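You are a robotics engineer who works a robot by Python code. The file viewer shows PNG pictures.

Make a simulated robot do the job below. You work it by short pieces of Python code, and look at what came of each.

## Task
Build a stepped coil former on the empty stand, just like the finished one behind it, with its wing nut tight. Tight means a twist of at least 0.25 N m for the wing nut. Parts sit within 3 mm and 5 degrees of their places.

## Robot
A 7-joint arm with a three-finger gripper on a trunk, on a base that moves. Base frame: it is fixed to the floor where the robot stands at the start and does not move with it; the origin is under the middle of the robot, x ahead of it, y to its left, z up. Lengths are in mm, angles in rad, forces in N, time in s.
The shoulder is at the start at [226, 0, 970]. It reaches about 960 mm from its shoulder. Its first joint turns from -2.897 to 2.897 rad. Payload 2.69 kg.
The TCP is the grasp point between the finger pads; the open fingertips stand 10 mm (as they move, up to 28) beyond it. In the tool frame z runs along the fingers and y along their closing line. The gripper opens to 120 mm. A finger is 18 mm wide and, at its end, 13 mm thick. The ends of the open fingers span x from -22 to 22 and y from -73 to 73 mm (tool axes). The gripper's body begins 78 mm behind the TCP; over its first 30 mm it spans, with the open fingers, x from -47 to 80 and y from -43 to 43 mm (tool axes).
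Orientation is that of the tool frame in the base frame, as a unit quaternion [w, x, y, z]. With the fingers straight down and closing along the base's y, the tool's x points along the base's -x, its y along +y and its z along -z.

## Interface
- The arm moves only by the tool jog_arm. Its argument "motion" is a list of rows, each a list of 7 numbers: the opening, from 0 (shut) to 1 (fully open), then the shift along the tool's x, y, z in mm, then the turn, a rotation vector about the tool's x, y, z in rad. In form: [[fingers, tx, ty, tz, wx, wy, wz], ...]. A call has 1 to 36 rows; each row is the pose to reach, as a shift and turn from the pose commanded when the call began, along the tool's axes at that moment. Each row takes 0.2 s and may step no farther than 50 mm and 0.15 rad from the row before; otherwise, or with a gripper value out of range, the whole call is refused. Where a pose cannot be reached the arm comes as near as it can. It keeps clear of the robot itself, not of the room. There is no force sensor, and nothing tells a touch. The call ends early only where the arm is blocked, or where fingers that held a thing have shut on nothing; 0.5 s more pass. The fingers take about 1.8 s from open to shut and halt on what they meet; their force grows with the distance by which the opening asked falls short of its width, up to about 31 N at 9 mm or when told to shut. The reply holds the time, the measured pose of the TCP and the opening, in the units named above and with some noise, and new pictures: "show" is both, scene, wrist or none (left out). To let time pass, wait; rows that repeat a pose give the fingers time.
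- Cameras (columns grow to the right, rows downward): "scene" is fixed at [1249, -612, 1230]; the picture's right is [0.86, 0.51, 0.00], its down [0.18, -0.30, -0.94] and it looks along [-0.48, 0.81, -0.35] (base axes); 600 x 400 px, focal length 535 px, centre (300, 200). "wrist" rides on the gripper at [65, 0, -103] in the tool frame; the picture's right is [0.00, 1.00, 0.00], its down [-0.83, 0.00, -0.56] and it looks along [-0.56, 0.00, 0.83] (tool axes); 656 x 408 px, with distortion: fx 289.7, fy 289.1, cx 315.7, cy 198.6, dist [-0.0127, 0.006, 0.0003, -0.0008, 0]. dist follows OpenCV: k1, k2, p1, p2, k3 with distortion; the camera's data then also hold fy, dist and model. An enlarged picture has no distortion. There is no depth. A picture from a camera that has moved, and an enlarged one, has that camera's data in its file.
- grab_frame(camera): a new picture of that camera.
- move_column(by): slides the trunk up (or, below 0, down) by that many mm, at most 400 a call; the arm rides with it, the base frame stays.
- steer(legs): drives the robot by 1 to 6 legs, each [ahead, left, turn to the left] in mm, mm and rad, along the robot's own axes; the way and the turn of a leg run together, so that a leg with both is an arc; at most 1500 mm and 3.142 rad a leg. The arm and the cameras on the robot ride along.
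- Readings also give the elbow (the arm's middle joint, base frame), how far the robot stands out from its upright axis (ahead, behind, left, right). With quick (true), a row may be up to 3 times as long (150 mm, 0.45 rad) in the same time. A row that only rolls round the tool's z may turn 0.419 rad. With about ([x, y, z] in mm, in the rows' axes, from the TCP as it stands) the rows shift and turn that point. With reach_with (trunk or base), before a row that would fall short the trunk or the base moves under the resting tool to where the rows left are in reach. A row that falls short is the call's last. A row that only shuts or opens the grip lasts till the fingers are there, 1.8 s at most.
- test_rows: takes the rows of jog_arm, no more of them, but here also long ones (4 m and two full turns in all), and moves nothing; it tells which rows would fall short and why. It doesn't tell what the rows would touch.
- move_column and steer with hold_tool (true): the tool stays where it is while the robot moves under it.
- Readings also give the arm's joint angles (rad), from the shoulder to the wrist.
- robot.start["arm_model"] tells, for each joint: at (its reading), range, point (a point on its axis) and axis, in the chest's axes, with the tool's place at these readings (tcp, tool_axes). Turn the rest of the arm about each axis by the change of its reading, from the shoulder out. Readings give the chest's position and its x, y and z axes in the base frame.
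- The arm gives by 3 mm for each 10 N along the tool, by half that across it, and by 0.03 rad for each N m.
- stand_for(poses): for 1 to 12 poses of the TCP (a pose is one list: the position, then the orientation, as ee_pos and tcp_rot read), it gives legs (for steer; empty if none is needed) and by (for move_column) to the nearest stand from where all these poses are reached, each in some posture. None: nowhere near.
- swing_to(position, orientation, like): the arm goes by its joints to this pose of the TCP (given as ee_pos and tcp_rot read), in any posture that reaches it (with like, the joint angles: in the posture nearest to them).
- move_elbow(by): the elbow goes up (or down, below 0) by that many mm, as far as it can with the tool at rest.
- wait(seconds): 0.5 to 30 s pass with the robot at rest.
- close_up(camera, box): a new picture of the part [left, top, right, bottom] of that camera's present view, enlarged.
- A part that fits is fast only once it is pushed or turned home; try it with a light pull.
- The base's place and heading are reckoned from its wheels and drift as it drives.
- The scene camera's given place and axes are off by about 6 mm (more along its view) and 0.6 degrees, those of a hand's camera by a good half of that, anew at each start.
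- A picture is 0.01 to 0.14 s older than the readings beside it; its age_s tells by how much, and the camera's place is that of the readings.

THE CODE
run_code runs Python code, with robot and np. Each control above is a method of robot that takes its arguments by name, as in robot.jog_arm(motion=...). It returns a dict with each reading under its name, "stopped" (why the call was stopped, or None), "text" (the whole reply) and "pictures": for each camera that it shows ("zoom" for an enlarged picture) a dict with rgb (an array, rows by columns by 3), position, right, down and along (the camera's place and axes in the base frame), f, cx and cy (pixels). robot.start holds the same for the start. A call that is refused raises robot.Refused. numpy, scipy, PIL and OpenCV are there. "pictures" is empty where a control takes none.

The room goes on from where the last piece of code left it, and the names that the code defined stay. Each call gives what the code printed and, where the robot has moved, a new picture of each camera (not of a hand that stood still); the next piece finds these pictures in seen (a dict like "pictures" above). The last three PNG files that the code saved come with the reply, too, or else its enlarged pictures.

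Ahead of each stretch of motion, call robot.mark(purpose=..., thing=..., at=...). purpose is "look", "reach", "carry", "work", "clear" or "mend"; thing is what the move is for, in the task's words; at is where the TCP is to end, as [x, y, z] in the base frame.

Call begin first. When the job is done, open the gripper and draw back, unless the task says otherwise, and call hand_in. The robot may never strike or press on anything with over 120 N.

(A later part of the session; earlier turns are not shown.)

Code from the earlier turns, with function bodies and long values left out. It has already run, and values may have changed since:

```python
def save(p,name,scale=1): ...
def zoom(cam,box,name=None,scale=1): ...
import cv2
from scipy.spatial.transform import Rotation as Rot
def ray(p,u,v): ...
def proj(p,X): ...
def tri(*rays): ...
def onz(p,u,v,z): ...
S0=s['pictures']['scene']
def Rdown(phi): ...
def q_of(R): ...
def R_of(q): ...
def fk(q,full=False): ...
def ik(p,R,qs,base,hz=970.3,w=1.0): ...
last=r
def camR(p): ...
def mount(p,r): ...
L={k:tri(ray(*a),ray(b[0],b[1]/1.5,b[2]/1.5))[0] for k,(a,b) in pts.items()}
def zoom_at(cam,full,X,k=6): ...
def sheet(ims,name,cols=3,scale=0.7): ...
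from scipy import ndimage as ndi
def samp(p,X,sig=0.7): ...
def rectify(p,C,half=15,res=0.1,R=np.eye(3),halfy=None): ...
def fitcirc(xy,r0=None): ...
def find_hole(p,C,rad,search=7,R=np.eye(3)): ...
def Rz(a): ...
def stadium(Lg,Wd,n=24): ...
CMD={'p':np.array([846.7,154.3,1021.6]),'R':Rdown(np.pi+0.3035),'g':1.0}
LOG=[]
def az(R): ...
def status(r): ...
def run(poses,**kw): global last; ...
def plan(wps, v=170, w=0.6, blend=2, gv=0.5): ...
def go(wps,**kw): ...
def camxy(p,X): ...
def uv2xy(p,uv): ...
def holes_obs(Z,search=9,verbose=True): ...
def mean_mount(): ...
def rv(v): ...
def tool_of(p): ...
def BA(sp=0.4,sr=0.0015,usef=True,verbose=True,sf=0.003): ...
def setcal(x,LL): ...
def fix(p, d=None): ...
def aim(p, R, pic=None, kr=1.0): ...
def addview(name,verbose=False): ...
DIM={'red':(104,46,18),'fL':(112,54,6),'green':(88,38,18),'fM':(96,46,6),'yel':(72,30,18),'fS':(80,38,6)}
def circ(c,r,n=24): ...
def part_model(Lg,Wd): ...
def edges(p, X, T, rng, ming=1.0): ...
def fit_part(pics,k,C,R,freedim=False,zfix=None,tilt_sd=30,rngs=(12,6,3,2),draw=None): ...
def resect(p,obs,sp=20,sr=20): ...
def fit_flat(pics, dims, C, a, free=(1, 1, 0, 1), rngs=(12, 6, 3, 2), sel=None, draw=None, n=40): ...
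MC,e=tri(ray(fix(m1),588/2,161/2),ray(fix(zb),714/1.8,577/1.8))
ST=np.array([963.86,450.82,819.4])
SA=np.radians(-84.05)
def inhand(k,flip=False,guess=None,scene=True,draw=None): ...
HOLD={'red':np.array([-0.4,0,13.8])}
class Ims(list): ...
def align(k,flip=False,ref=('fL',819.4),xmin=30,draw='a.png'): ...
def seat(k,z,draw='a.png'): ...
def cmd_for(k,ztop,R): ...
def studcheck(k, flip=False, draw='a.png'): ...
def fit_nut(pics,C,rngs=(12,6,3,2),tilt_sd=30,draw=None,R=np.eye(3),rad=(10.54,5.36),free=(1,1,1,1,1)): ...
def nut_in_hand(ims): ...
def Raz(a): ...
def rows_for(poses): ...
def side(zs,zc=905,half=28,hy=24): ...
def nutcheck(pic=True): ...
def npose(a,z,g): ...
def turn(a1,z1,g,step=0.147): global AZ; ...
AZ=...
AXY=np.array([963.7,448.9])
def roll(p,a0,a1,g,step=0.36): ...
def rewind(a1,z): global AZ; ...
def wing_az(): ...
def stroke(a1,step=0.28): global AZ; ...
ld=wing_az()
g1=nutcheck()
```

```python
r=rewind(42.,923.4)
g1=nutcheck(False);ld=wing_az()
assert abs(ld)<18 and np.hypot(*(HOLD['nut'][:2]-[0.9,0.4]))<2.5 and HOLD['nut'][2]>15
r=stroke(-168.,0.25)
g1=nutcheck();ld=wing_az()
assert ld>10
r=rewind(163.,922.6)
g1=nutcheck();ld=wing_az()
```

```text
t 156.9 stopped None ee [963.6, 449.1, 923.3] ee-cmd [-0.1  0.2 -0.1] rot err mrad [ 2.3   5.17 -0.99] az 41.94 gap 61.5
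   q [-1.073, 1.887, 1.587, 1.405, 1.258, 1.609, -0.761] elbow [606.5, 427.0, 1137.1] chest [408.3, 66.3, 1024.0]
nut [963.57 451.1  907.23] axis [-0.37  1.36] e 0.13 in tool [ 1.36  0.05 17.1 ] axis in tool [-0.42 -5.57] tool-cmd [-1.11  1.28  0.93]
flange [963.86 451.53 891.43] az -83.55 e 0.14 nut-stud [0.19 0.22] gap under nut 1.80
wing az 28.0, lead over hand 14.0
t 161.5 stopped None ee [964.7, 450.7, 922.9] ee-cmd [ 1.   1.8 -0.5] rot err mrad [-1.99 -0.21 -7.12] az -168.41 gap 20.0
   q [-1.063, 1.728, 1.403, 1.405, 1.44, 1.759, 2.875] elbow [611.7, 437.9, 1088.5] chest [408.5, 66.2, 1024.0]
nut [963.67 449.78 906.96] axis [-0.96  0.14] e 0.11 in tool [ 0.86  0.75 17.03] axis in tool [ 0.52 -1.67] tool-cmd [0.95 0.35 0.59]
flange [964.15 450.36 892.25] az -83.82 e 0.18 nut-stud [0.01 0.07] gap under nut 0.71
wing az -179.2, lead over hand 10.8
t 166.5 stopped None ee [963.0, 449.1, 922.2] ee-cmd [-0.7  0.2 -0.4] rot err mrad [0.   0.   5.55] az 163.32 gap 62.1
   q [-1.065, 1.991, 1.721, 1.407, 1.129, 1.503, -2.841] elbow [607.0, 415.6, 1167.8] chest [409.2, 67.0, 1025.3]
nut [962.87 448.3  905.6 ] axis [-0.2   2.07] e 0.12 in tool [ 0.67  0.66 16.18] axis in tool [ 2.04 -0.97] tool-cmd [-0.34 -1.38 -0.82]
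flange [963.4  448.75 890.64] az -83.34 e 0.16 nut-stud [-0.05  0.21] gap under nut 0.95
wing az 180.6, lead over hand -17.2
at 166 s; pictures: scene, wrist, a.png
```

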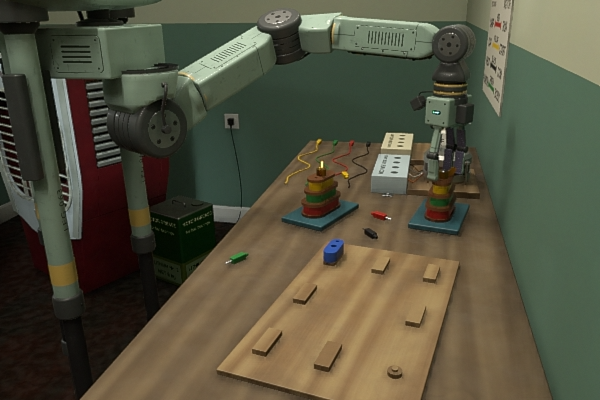

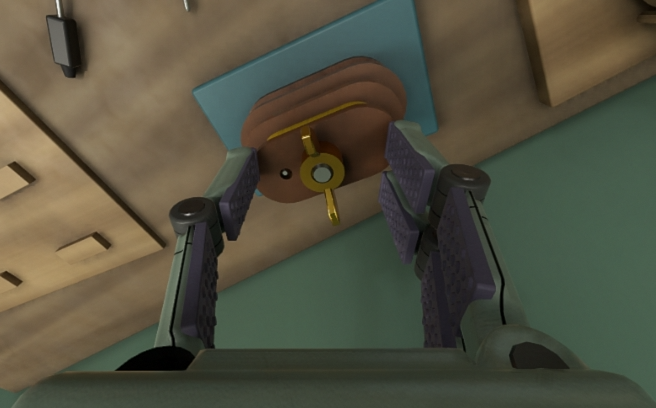

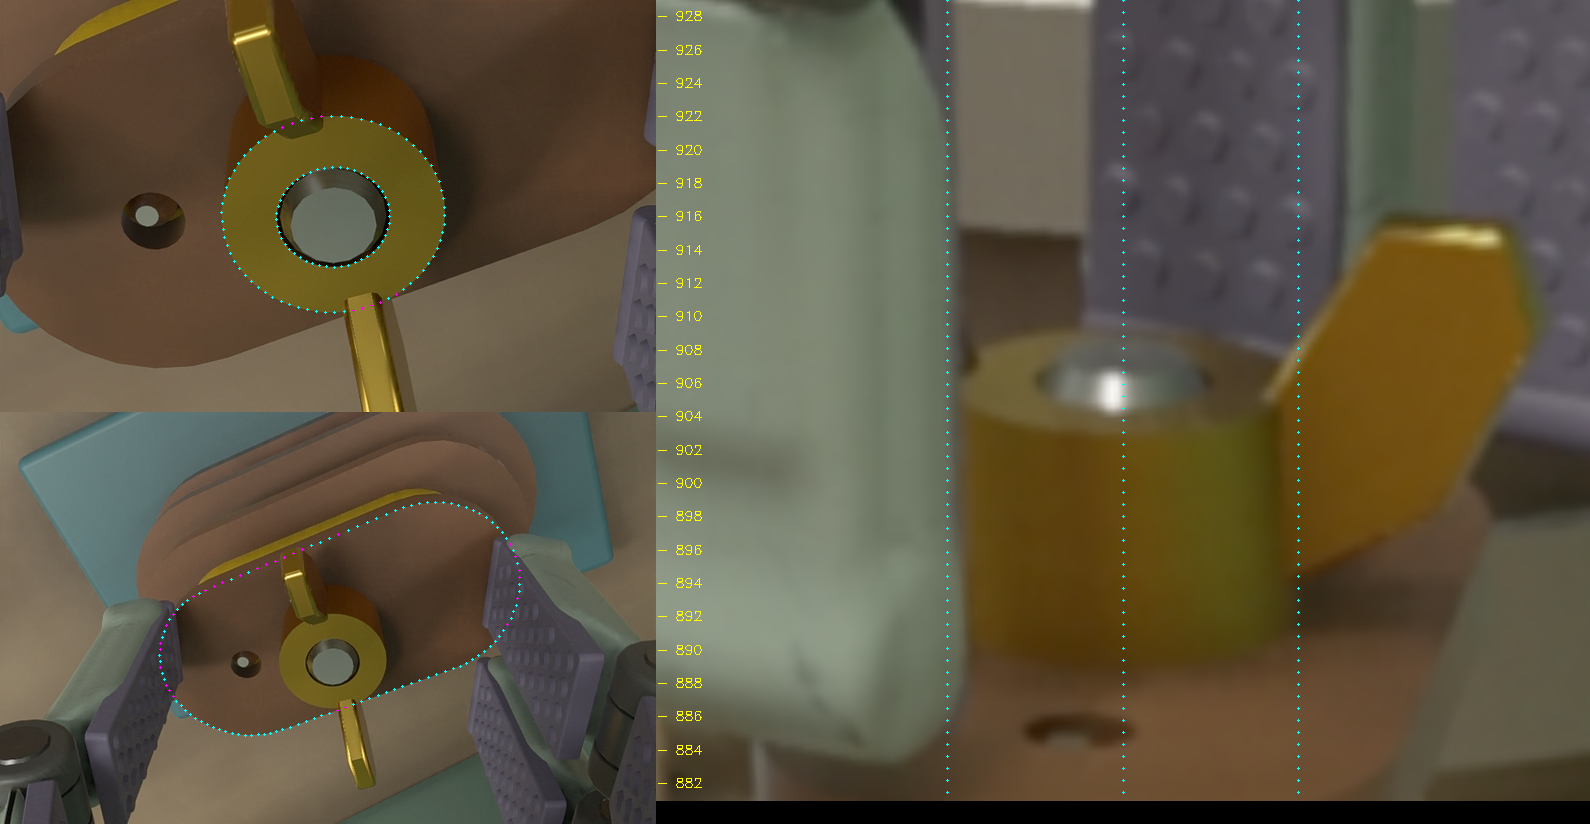

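```python
r=stroke(3.,0.2)
g1=nutcheck();ld=wing_az()
```

```text
t 170.9 stopped None ee [963.5, 449.9, 920.9] ee-cmd [-0.2  1.  -1.7] rot err mrad [ 0.1  -4.    1.63] az 3.09 gap 19.4
   q [-1.077, 1.806, 1.497, 1.41, 1.351, 1.674, -0.105] elbow [604.2, 432.2, 1110.5] chest [409.0, 66.7, 1024.5]
nut [964.2  449.7  905.05] axis [ 3.99 -0.23] e 0.14 in tool [ 0.25  0.43 16.27] axis in tool [ 9.27 -3.4 ] tool-cmd [ 0.14  1.15 -1.28]
flange [964.6  450.24 891.09] az -83.60 e 0.16 nut-stud [0.07 0.11] gap under nut -0.03
wing az 20.6, lead over hand -17.5
at 171 s; pictures: scene, wrist, a.png
```

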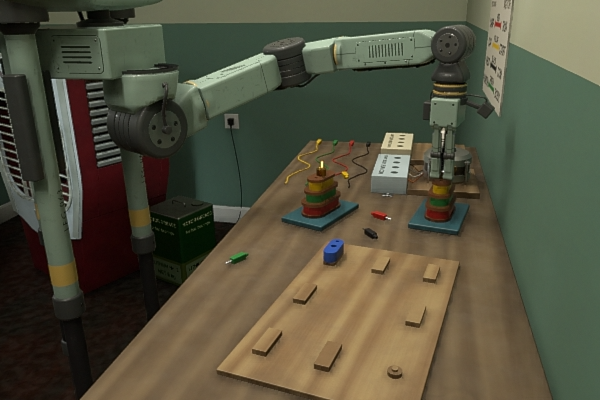

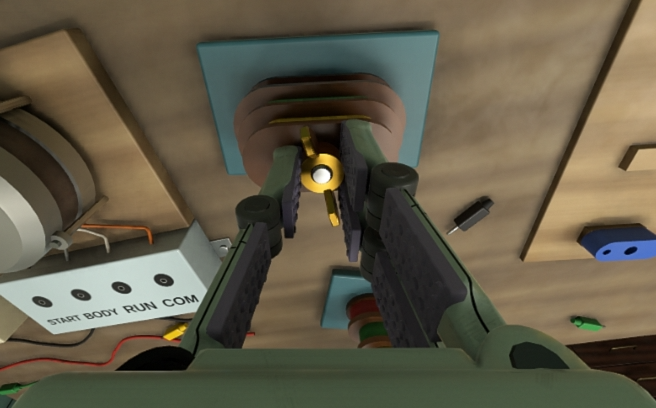

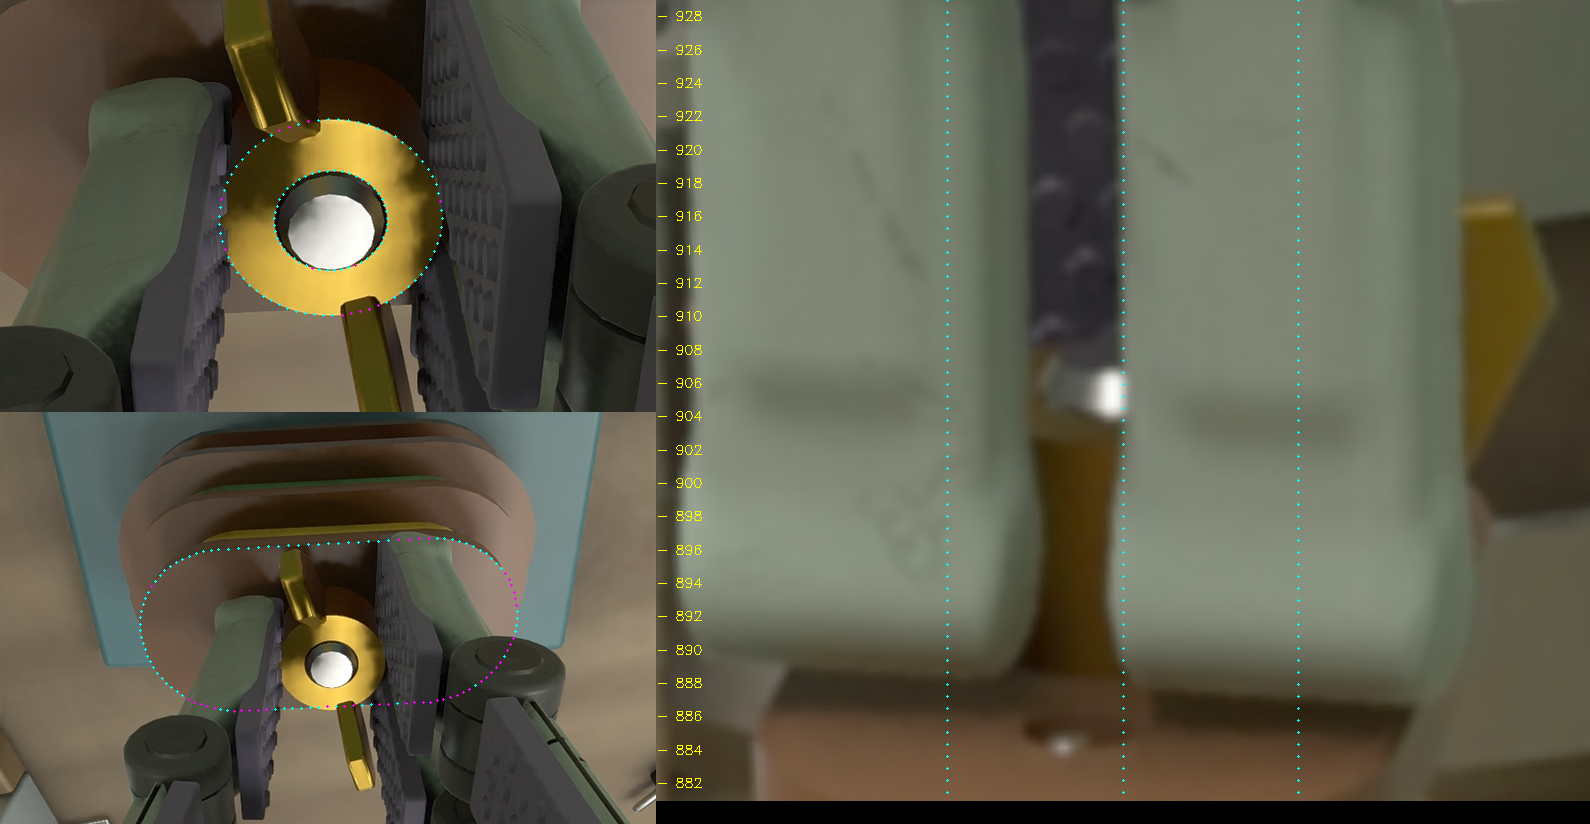

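```python
def tighten(da):
    global AZ
    p=np.r_[AXY,921.8];nrow=max(2,int(np.ceil(da/6)))
    r=run([(p,Raz(AZ-da*(i+1)/nrow),10/120) for i in range(nrow)]);AZ-=da
    nutcheck();return wing_az()
for i in range(3):
    ld=tighten(18)
    if ld<-19 or last['stopped']: break
```

```text
t 171.8 stopped None ee [963.5, 449.8, 920.9] ee-cmd [-0.2  0.9 -0.9] rot err mrad [-0.78 -5.95  3.17] az -14.82 gap 19.4
   q [-1.075, 1.792, 1.482, 1.412, 1.367, 1.686, 0.206] elbow [604.9, 435.8, 1107.9] chest [408.9, 66.6, 1024.5]
nut [965.19 449.58 905.41] axis [4.68 0.54] e 0.13 in tool [ 0.33  0.42 16.18] axis in tool [ 8.6  -5.44] tool-cmd [ 1.2   1.13 -0.21]
flange [965.51 450.09 891.45] az -83.71 e 0.13 nut-stud [0.16 0.14] gap under nut -0.04
wing az 2.6, lead over hand -17.5
t 172.7 stopped None ee [963.7, 449.7, 920.8] ee-cmd [ 0.   0.8 -1. ] rot err mrad [-3.05 -3.27  0.13] az -32.99 gap 19.4
   q [-1.072, 1.778, 1.468, 1.407, 1.379, 1.702, 0.522] elbow [607.0, 434.5, 1103.4] chest [408.9, 66.6, 1024.5]
nut [964.93 449.62 906.33] axis [ 1.8  -0.96] e 0.11 in tool [ 0.21  0.33 16.18] axis in tool [ 6.05 -0.17] tool-cmd [1.19 1.15 0.7 ]
flange [965.19 450.09 892.17] az -83.80 e 0.18 nut-stud [0.23 0.18] gap under nut 0.16
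wing az -14.5, lead over hand -18.5
t 173.6 stopped None ee [963.5, 449.4, 920.9] ee-cmd [-0.2  0.5 -0.9] rot err mrad [-2.58 -5.42  3.09] az -50.82 gap 19.4
   q [-1.075, 1.768, 1.452, 1.412, 1.393, 1.71, 0.827] elbow [607.2, 437.6, 1099.4] chest [409.3, 66.7, 1024.4]
nut [964.11 448.98 905.6 ] axis [-0.99 -0.9 ] e 0.13 in tool [ 0.17  0.2  16.14] axis in tool [ 6.67 -2.86] tool-cmd [ 0.34  0.38 -0.06]
flange [964.29 449.55 891.2 ] az -83.68 e 0.23 nut-stud [0.3  0.08] gap under nut 0.40
wing az -31.0, lead over hand -19.8
at 174 s; pictures: scene, wrist, a.png
```

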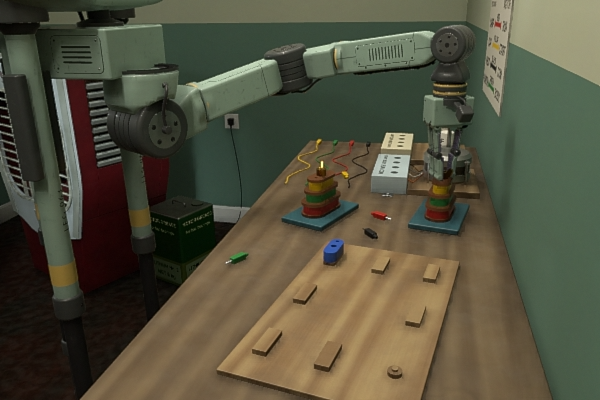

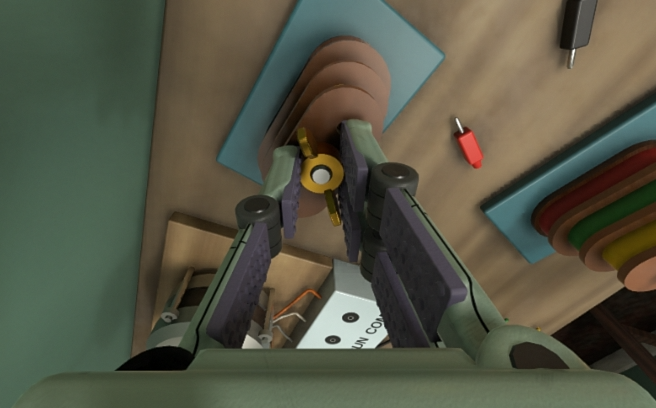

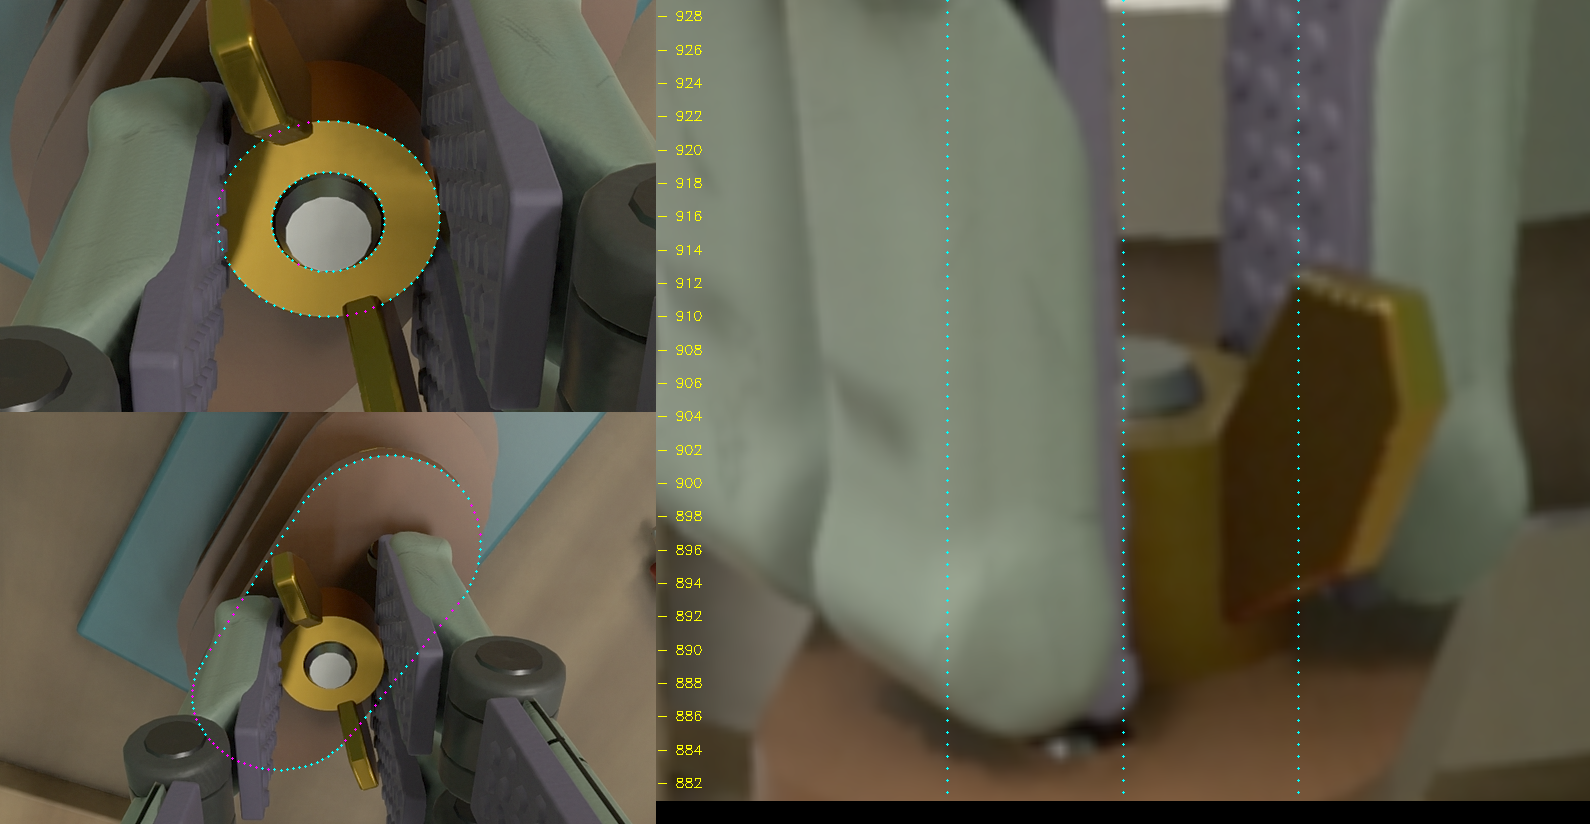

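```python
ld0=ld
for i in range(2):
    ld=tighten(14)
    if ld<ld0-3 or last['stopped'] or last['finger_gap']>20.3: break
    ld0=ld
```

```text
t 174.6 stopped None ee [964.0, 450.7, 921.7] ee-cmd [ 0.3  1.8 -0.1] rot err mrad [ 1.84 -8.28 10.06] az -64.42 gap 19.4
   q [-1.075, 1.761, 1.443, 1.419, 1.405, 1.716, 1.063] elbow [606.0, 434.0, 1097.5] chest [409.1, 66.7, 1024.5]
nut [963.68 449.52 905.07] axis [ 1.74 -0.59] e 0.14 in tool [ 0.13  0.08 16.11] axis in tool [  2.73 -10.22] tool-cmd [-0.14  0.74 -0.63]
flange [963.82 450.13 890.71] az -83.34 e 0.35 nut-stud [0.34 0.04] gap under nut 0.36
wing az -43.7, lead over hand -20.8
t 175.5 stopped None ee [963.8, 450.6, 921.7] ee-cmd [ 0.1  1.7 -0.1] rot err mrad [-0.73 -7.17 13.4 ] az -78.23 gap 19.8
   q [-1.073, 1.751, 1.435, 1.415, 1.412, 1.724, 1.304] elbow [603.8, 433.7, 1096.6] chest [409.0, 66.7, 1024.5]
nut [964.38 448.86 906.79] axis [ 0.95 -2.6 ] e 0.13 in tool [ 0.05  0.04 16.16] axis in tool [ 4.52 -8.42] tool-cmd [0.57 0.01 1.15]
flange [964.71 449.42 892.78] az -83.84 e 0.24 nut-stud [0.14 0.08] gap under nut 0.01
wing az -57.0, lead over hand -21.2
at 175 s; pictures: scene, wrist, a.png
```

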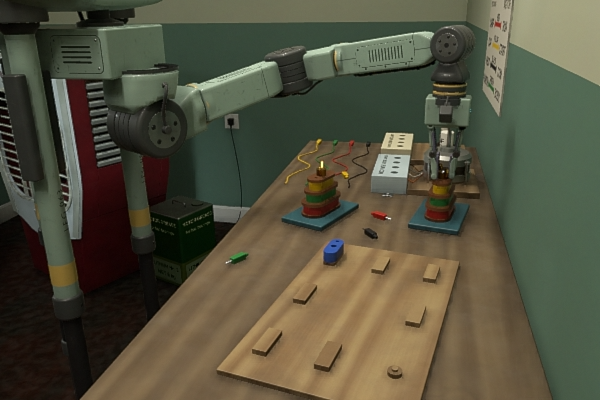

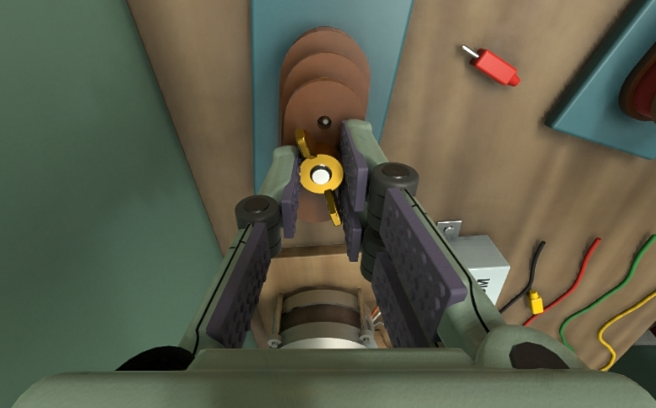

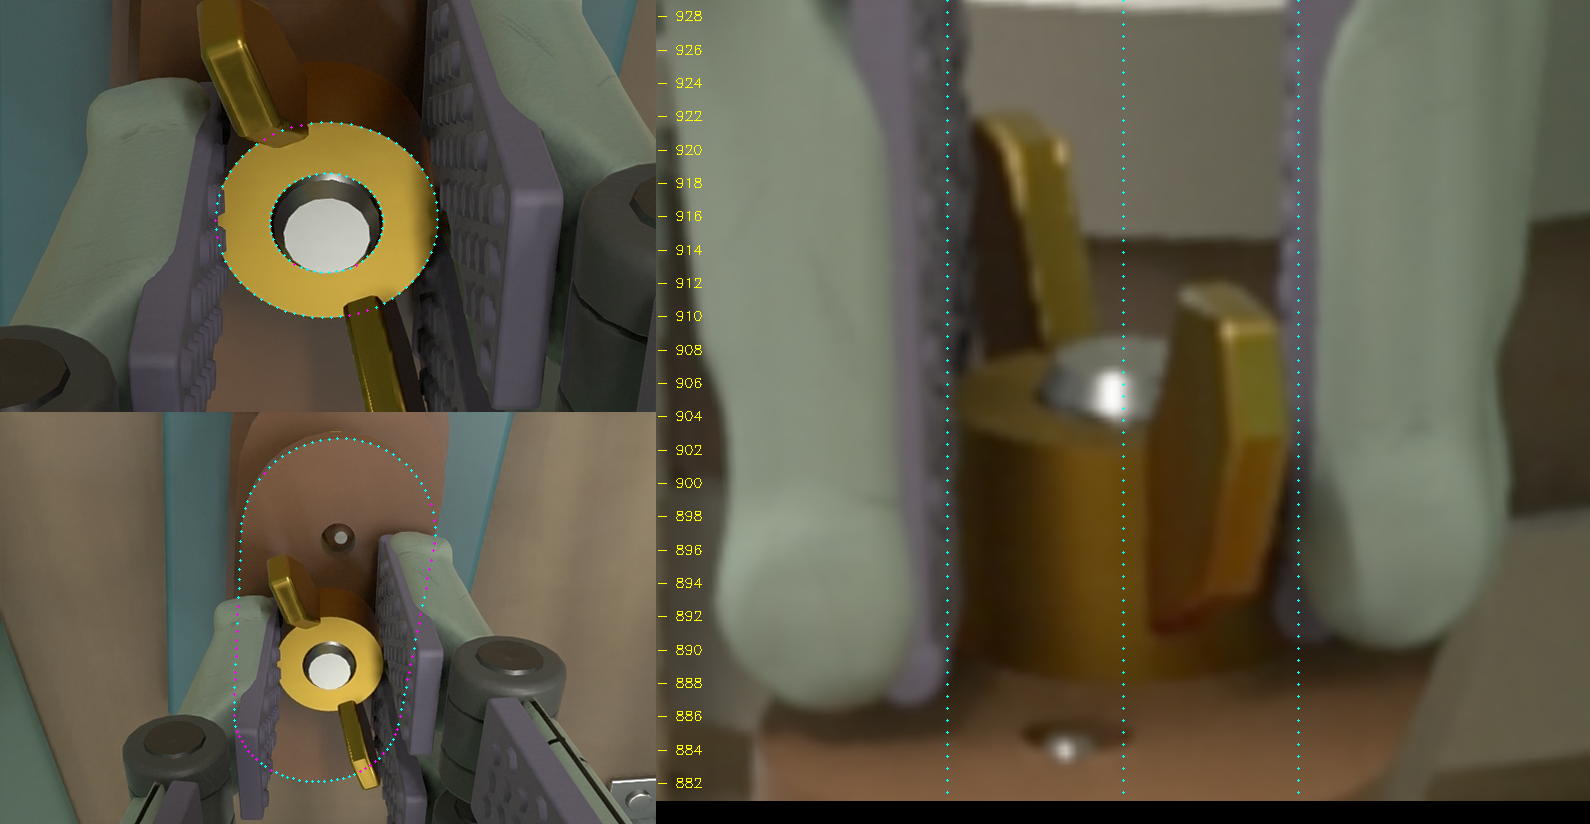

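```python
ld=tighten(12)
tp,tR=tool_of(zoom('wrist',[0,0,656,408]));print('lag by camera reading',1000*Rot.from_matrix(tR@CMD['R'].T).as_rotvec())
print([round(float(1000*Rot.from_matrix(R_of(r_['tcp_rot'])@c_['R'].T).as_rotvec()[2]),1) for c_,r_ in LOG])
```

```text
t 176.6 stopped None ee [963.8, 450.6, 921.6] ee-cmd [ 0.1  1.7 -0.2] rot err mrad [-2.88 -5.63 20.28] az -89.84 gap 19.8
   q [-1.07, 1.745, 1.428, 1.412, 1.419, 1.733, 1.506] elbow [606.3, 435.6, 1090.3] chest [408.9, 66.6, 1024.5]
nut [964.3  448.56 904.58] axis [ 0.83 -1.29] e 0.12 in tool [-0.03 -0.02 16.15] axis in tool [ 3.43 -5.83] tool-cmd [ 0.5  -0.34 -1.07]
flange [964.79 449.22 890.16] az -84.32 e 0.35 nut-stud [-0.   -0.01] gap under nut 0.42
wing az -68.1, lead over hand -21.8
lag by camera reading [-2.17 -4.99 19.48]
[2.6, 2.0, -1.8, 2.2, -3.3, 0.9, 6.5, -4.6, -4.6, -1.8, -2.0, 0.9, 1.0, -0.4, 2.4, -0.4, 3.9, 3.8, -0.6, 3.5, -2.0, -2.0, -2.0, 3.8, 0.9, 0.9, 3.9, 3.9, 3.9, 2.5, 5.2, 0.7, -3.3, -3.3, -3.3, 1.0, -2.8, 0.0, 0.0, 0.0, 0.0, 1.5, 1.5, 3.6, 3.6, -0.7, 3.3, 3.3, 3.0, 7.8, -1.2, 1.6, 3.0, -2.4, 3.0, -1.0, -7.1, 5.6, 1.6, 3.2, 0.1, 3.1, 10.1, 13.4, 20.3]
at 177 s; pictures: scene, wrist, a.png
```

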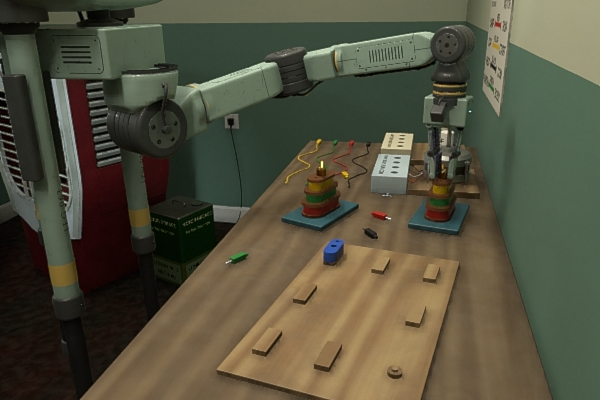

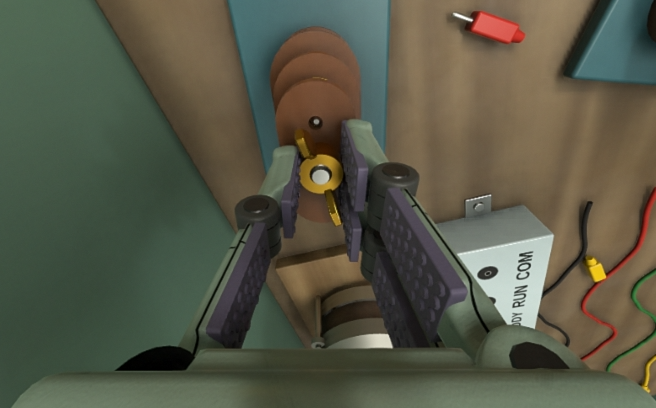

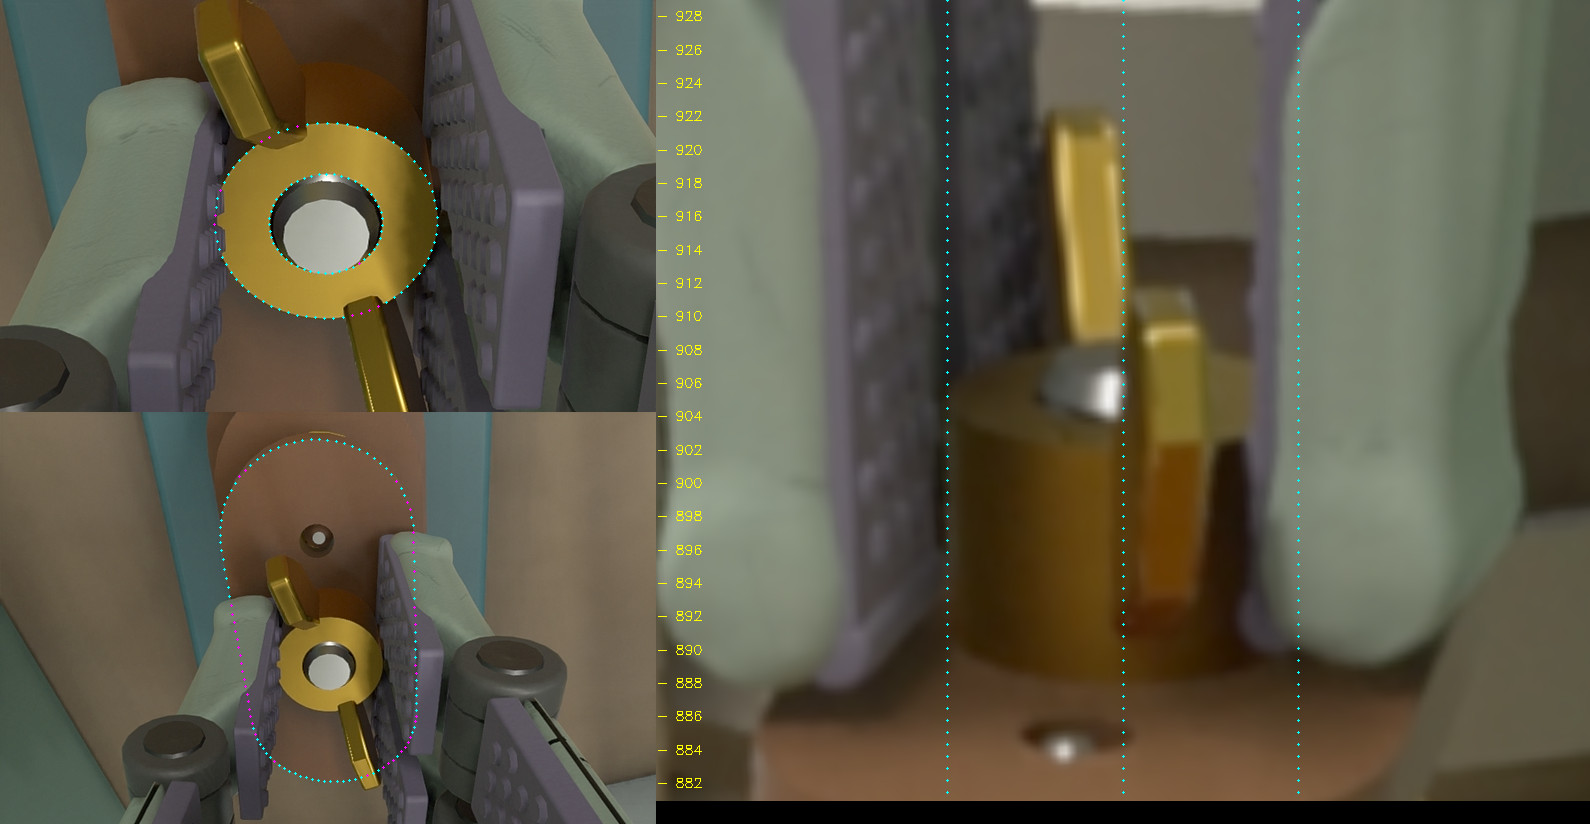

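```python
p=CMD['p'].copy();end=np.array([925,335,1010.])
robot.mark(purpose='clear',thing='finished coil former',at=list(map(float,end)))
r=run([(p,CMD['R'],56/120)])
r=go([(p+[0,0,45],None,None,100),(end,None,100)],v=160)
zs=fix(zoom_at('scene',fix(S0),ST+[0,0,42],5.5));zm_=fix(zoom_at('scene',fix(S0),np.r_[MC[:2],861],5.5))
ims=[zs['rgb'],zm_['rgb']];im=zs['rgb'].copy();z=819.4
for k in ['red','fL','green','fM','yel','fS']:
    zz=z+(6 if DIM[k][2]==6 else 0);z+=DIM[k][2];Pm=stadium(*DIM[k][:2])[0];Pm=Pm[Pm[:,0]>15]
    for u,v in proj(zs,np.r_[ST[:2],zz]+Pm@Rz(SA).T): cv2.circle(im,(int(u),int(v)),1,(0,255,255) if DIM[k][2]==6 else (255,255,255),-1)
    Cs,a,e=fit_flat([zs],DIM[k],np.r_[ST[:2],zz],SA,free=(1,0,1,0),sel=lambda P:P[:,0]>20,rngs=(4,3,2));print(k,Cs-np.r_[ST[:2],zz],round(e,2))
ims.append(im);ims.append(zoom('wrist',[170,170,380,345])['rgb'])
sheet(ims,'a.png',2,1.2)
zbl=fix(zoom_at('scene',fix(S0),L['blue'],6));print('blue moved',find_hole(zbl,L['blue'],5.4,4)[0]-L['blue'])
print('nut top',fit_nut([zs],np.r_[ST[:2],905.4],rngs=(3,2),free=(1,0,1,0,0))[0])
```

```text
t 178.3 stopped None ee [964.8, 450.7, 923.1] ee-cmd [1.1 1.8 1.3] rot err mrad [-1.45 -4.23  1.91] az -90.89 gap 55.8
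   q [-1.068, 1.745, 1.426, 1.408, 1.417, 1.735, 1.525] elbow [610.9, 438.5, 1091.6] chest [408.8, 66.5, 1024.5]
t 180.4 stopped None ee [922.8, 334.5, 1010.0] ee-cmd [-2.2 -0.5  0. ] rot err mrad [ 5.63 -2.88  3.31] az -90.81 gap 99.6
   q [-1.129, 1.927, 1.302, 1.695, 1.183, 1.777, 1.237] elbow [583.0, 423.7, 1156.3] chest [408.8, 66.5, 1024.2]
red [-0.19  0.    0.3 ] 0.13
fL [0.13 0.   0.16] 0.13
green [0.15 0.   0.27] 0.12
fM [-0.16  0.    0.09] 0.03
yel [-0.03  0.   -0.03] 0.1
fS [0.54 0.   0.09] 0.11
blue moved [0.01 0.02 0.  ]
nut top [963.95 450.82 905.28]
at 180 s; pictures: scene, wrist, a.png
```

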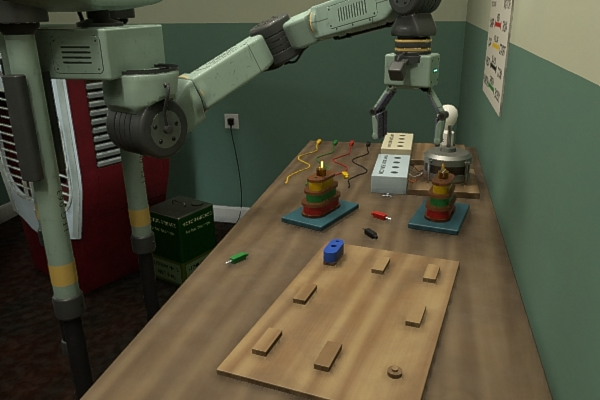

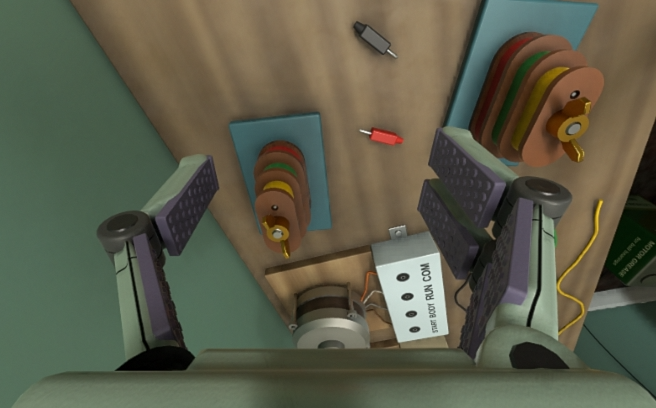

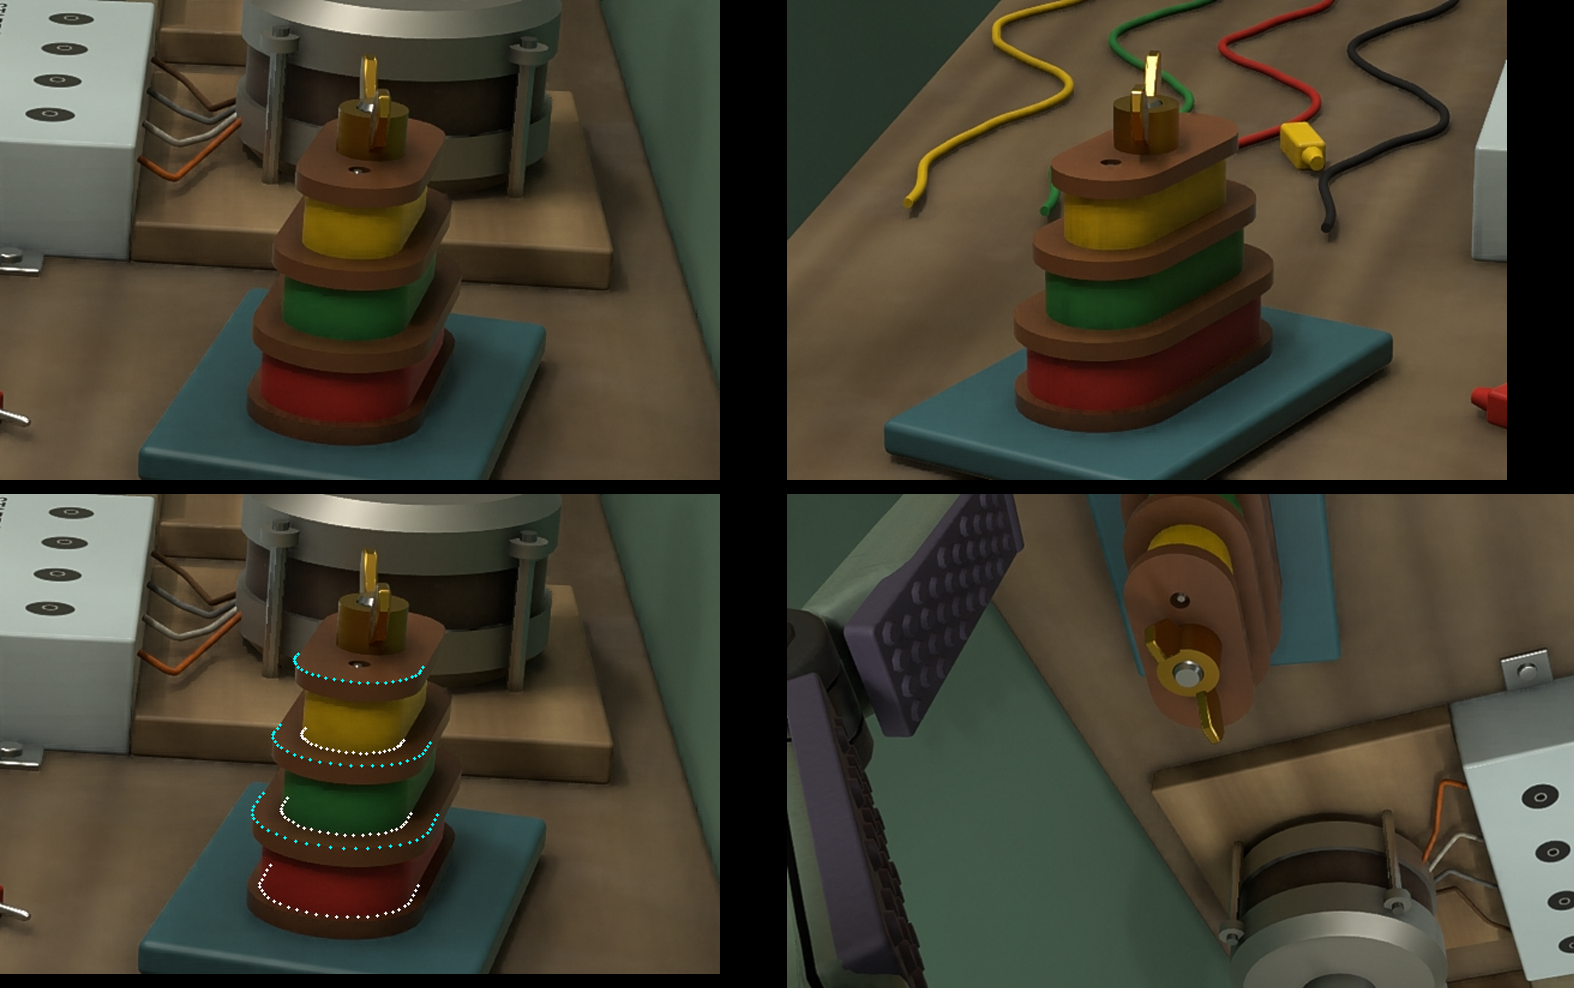

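Request:
hand_in()

```text
Handed in.
```

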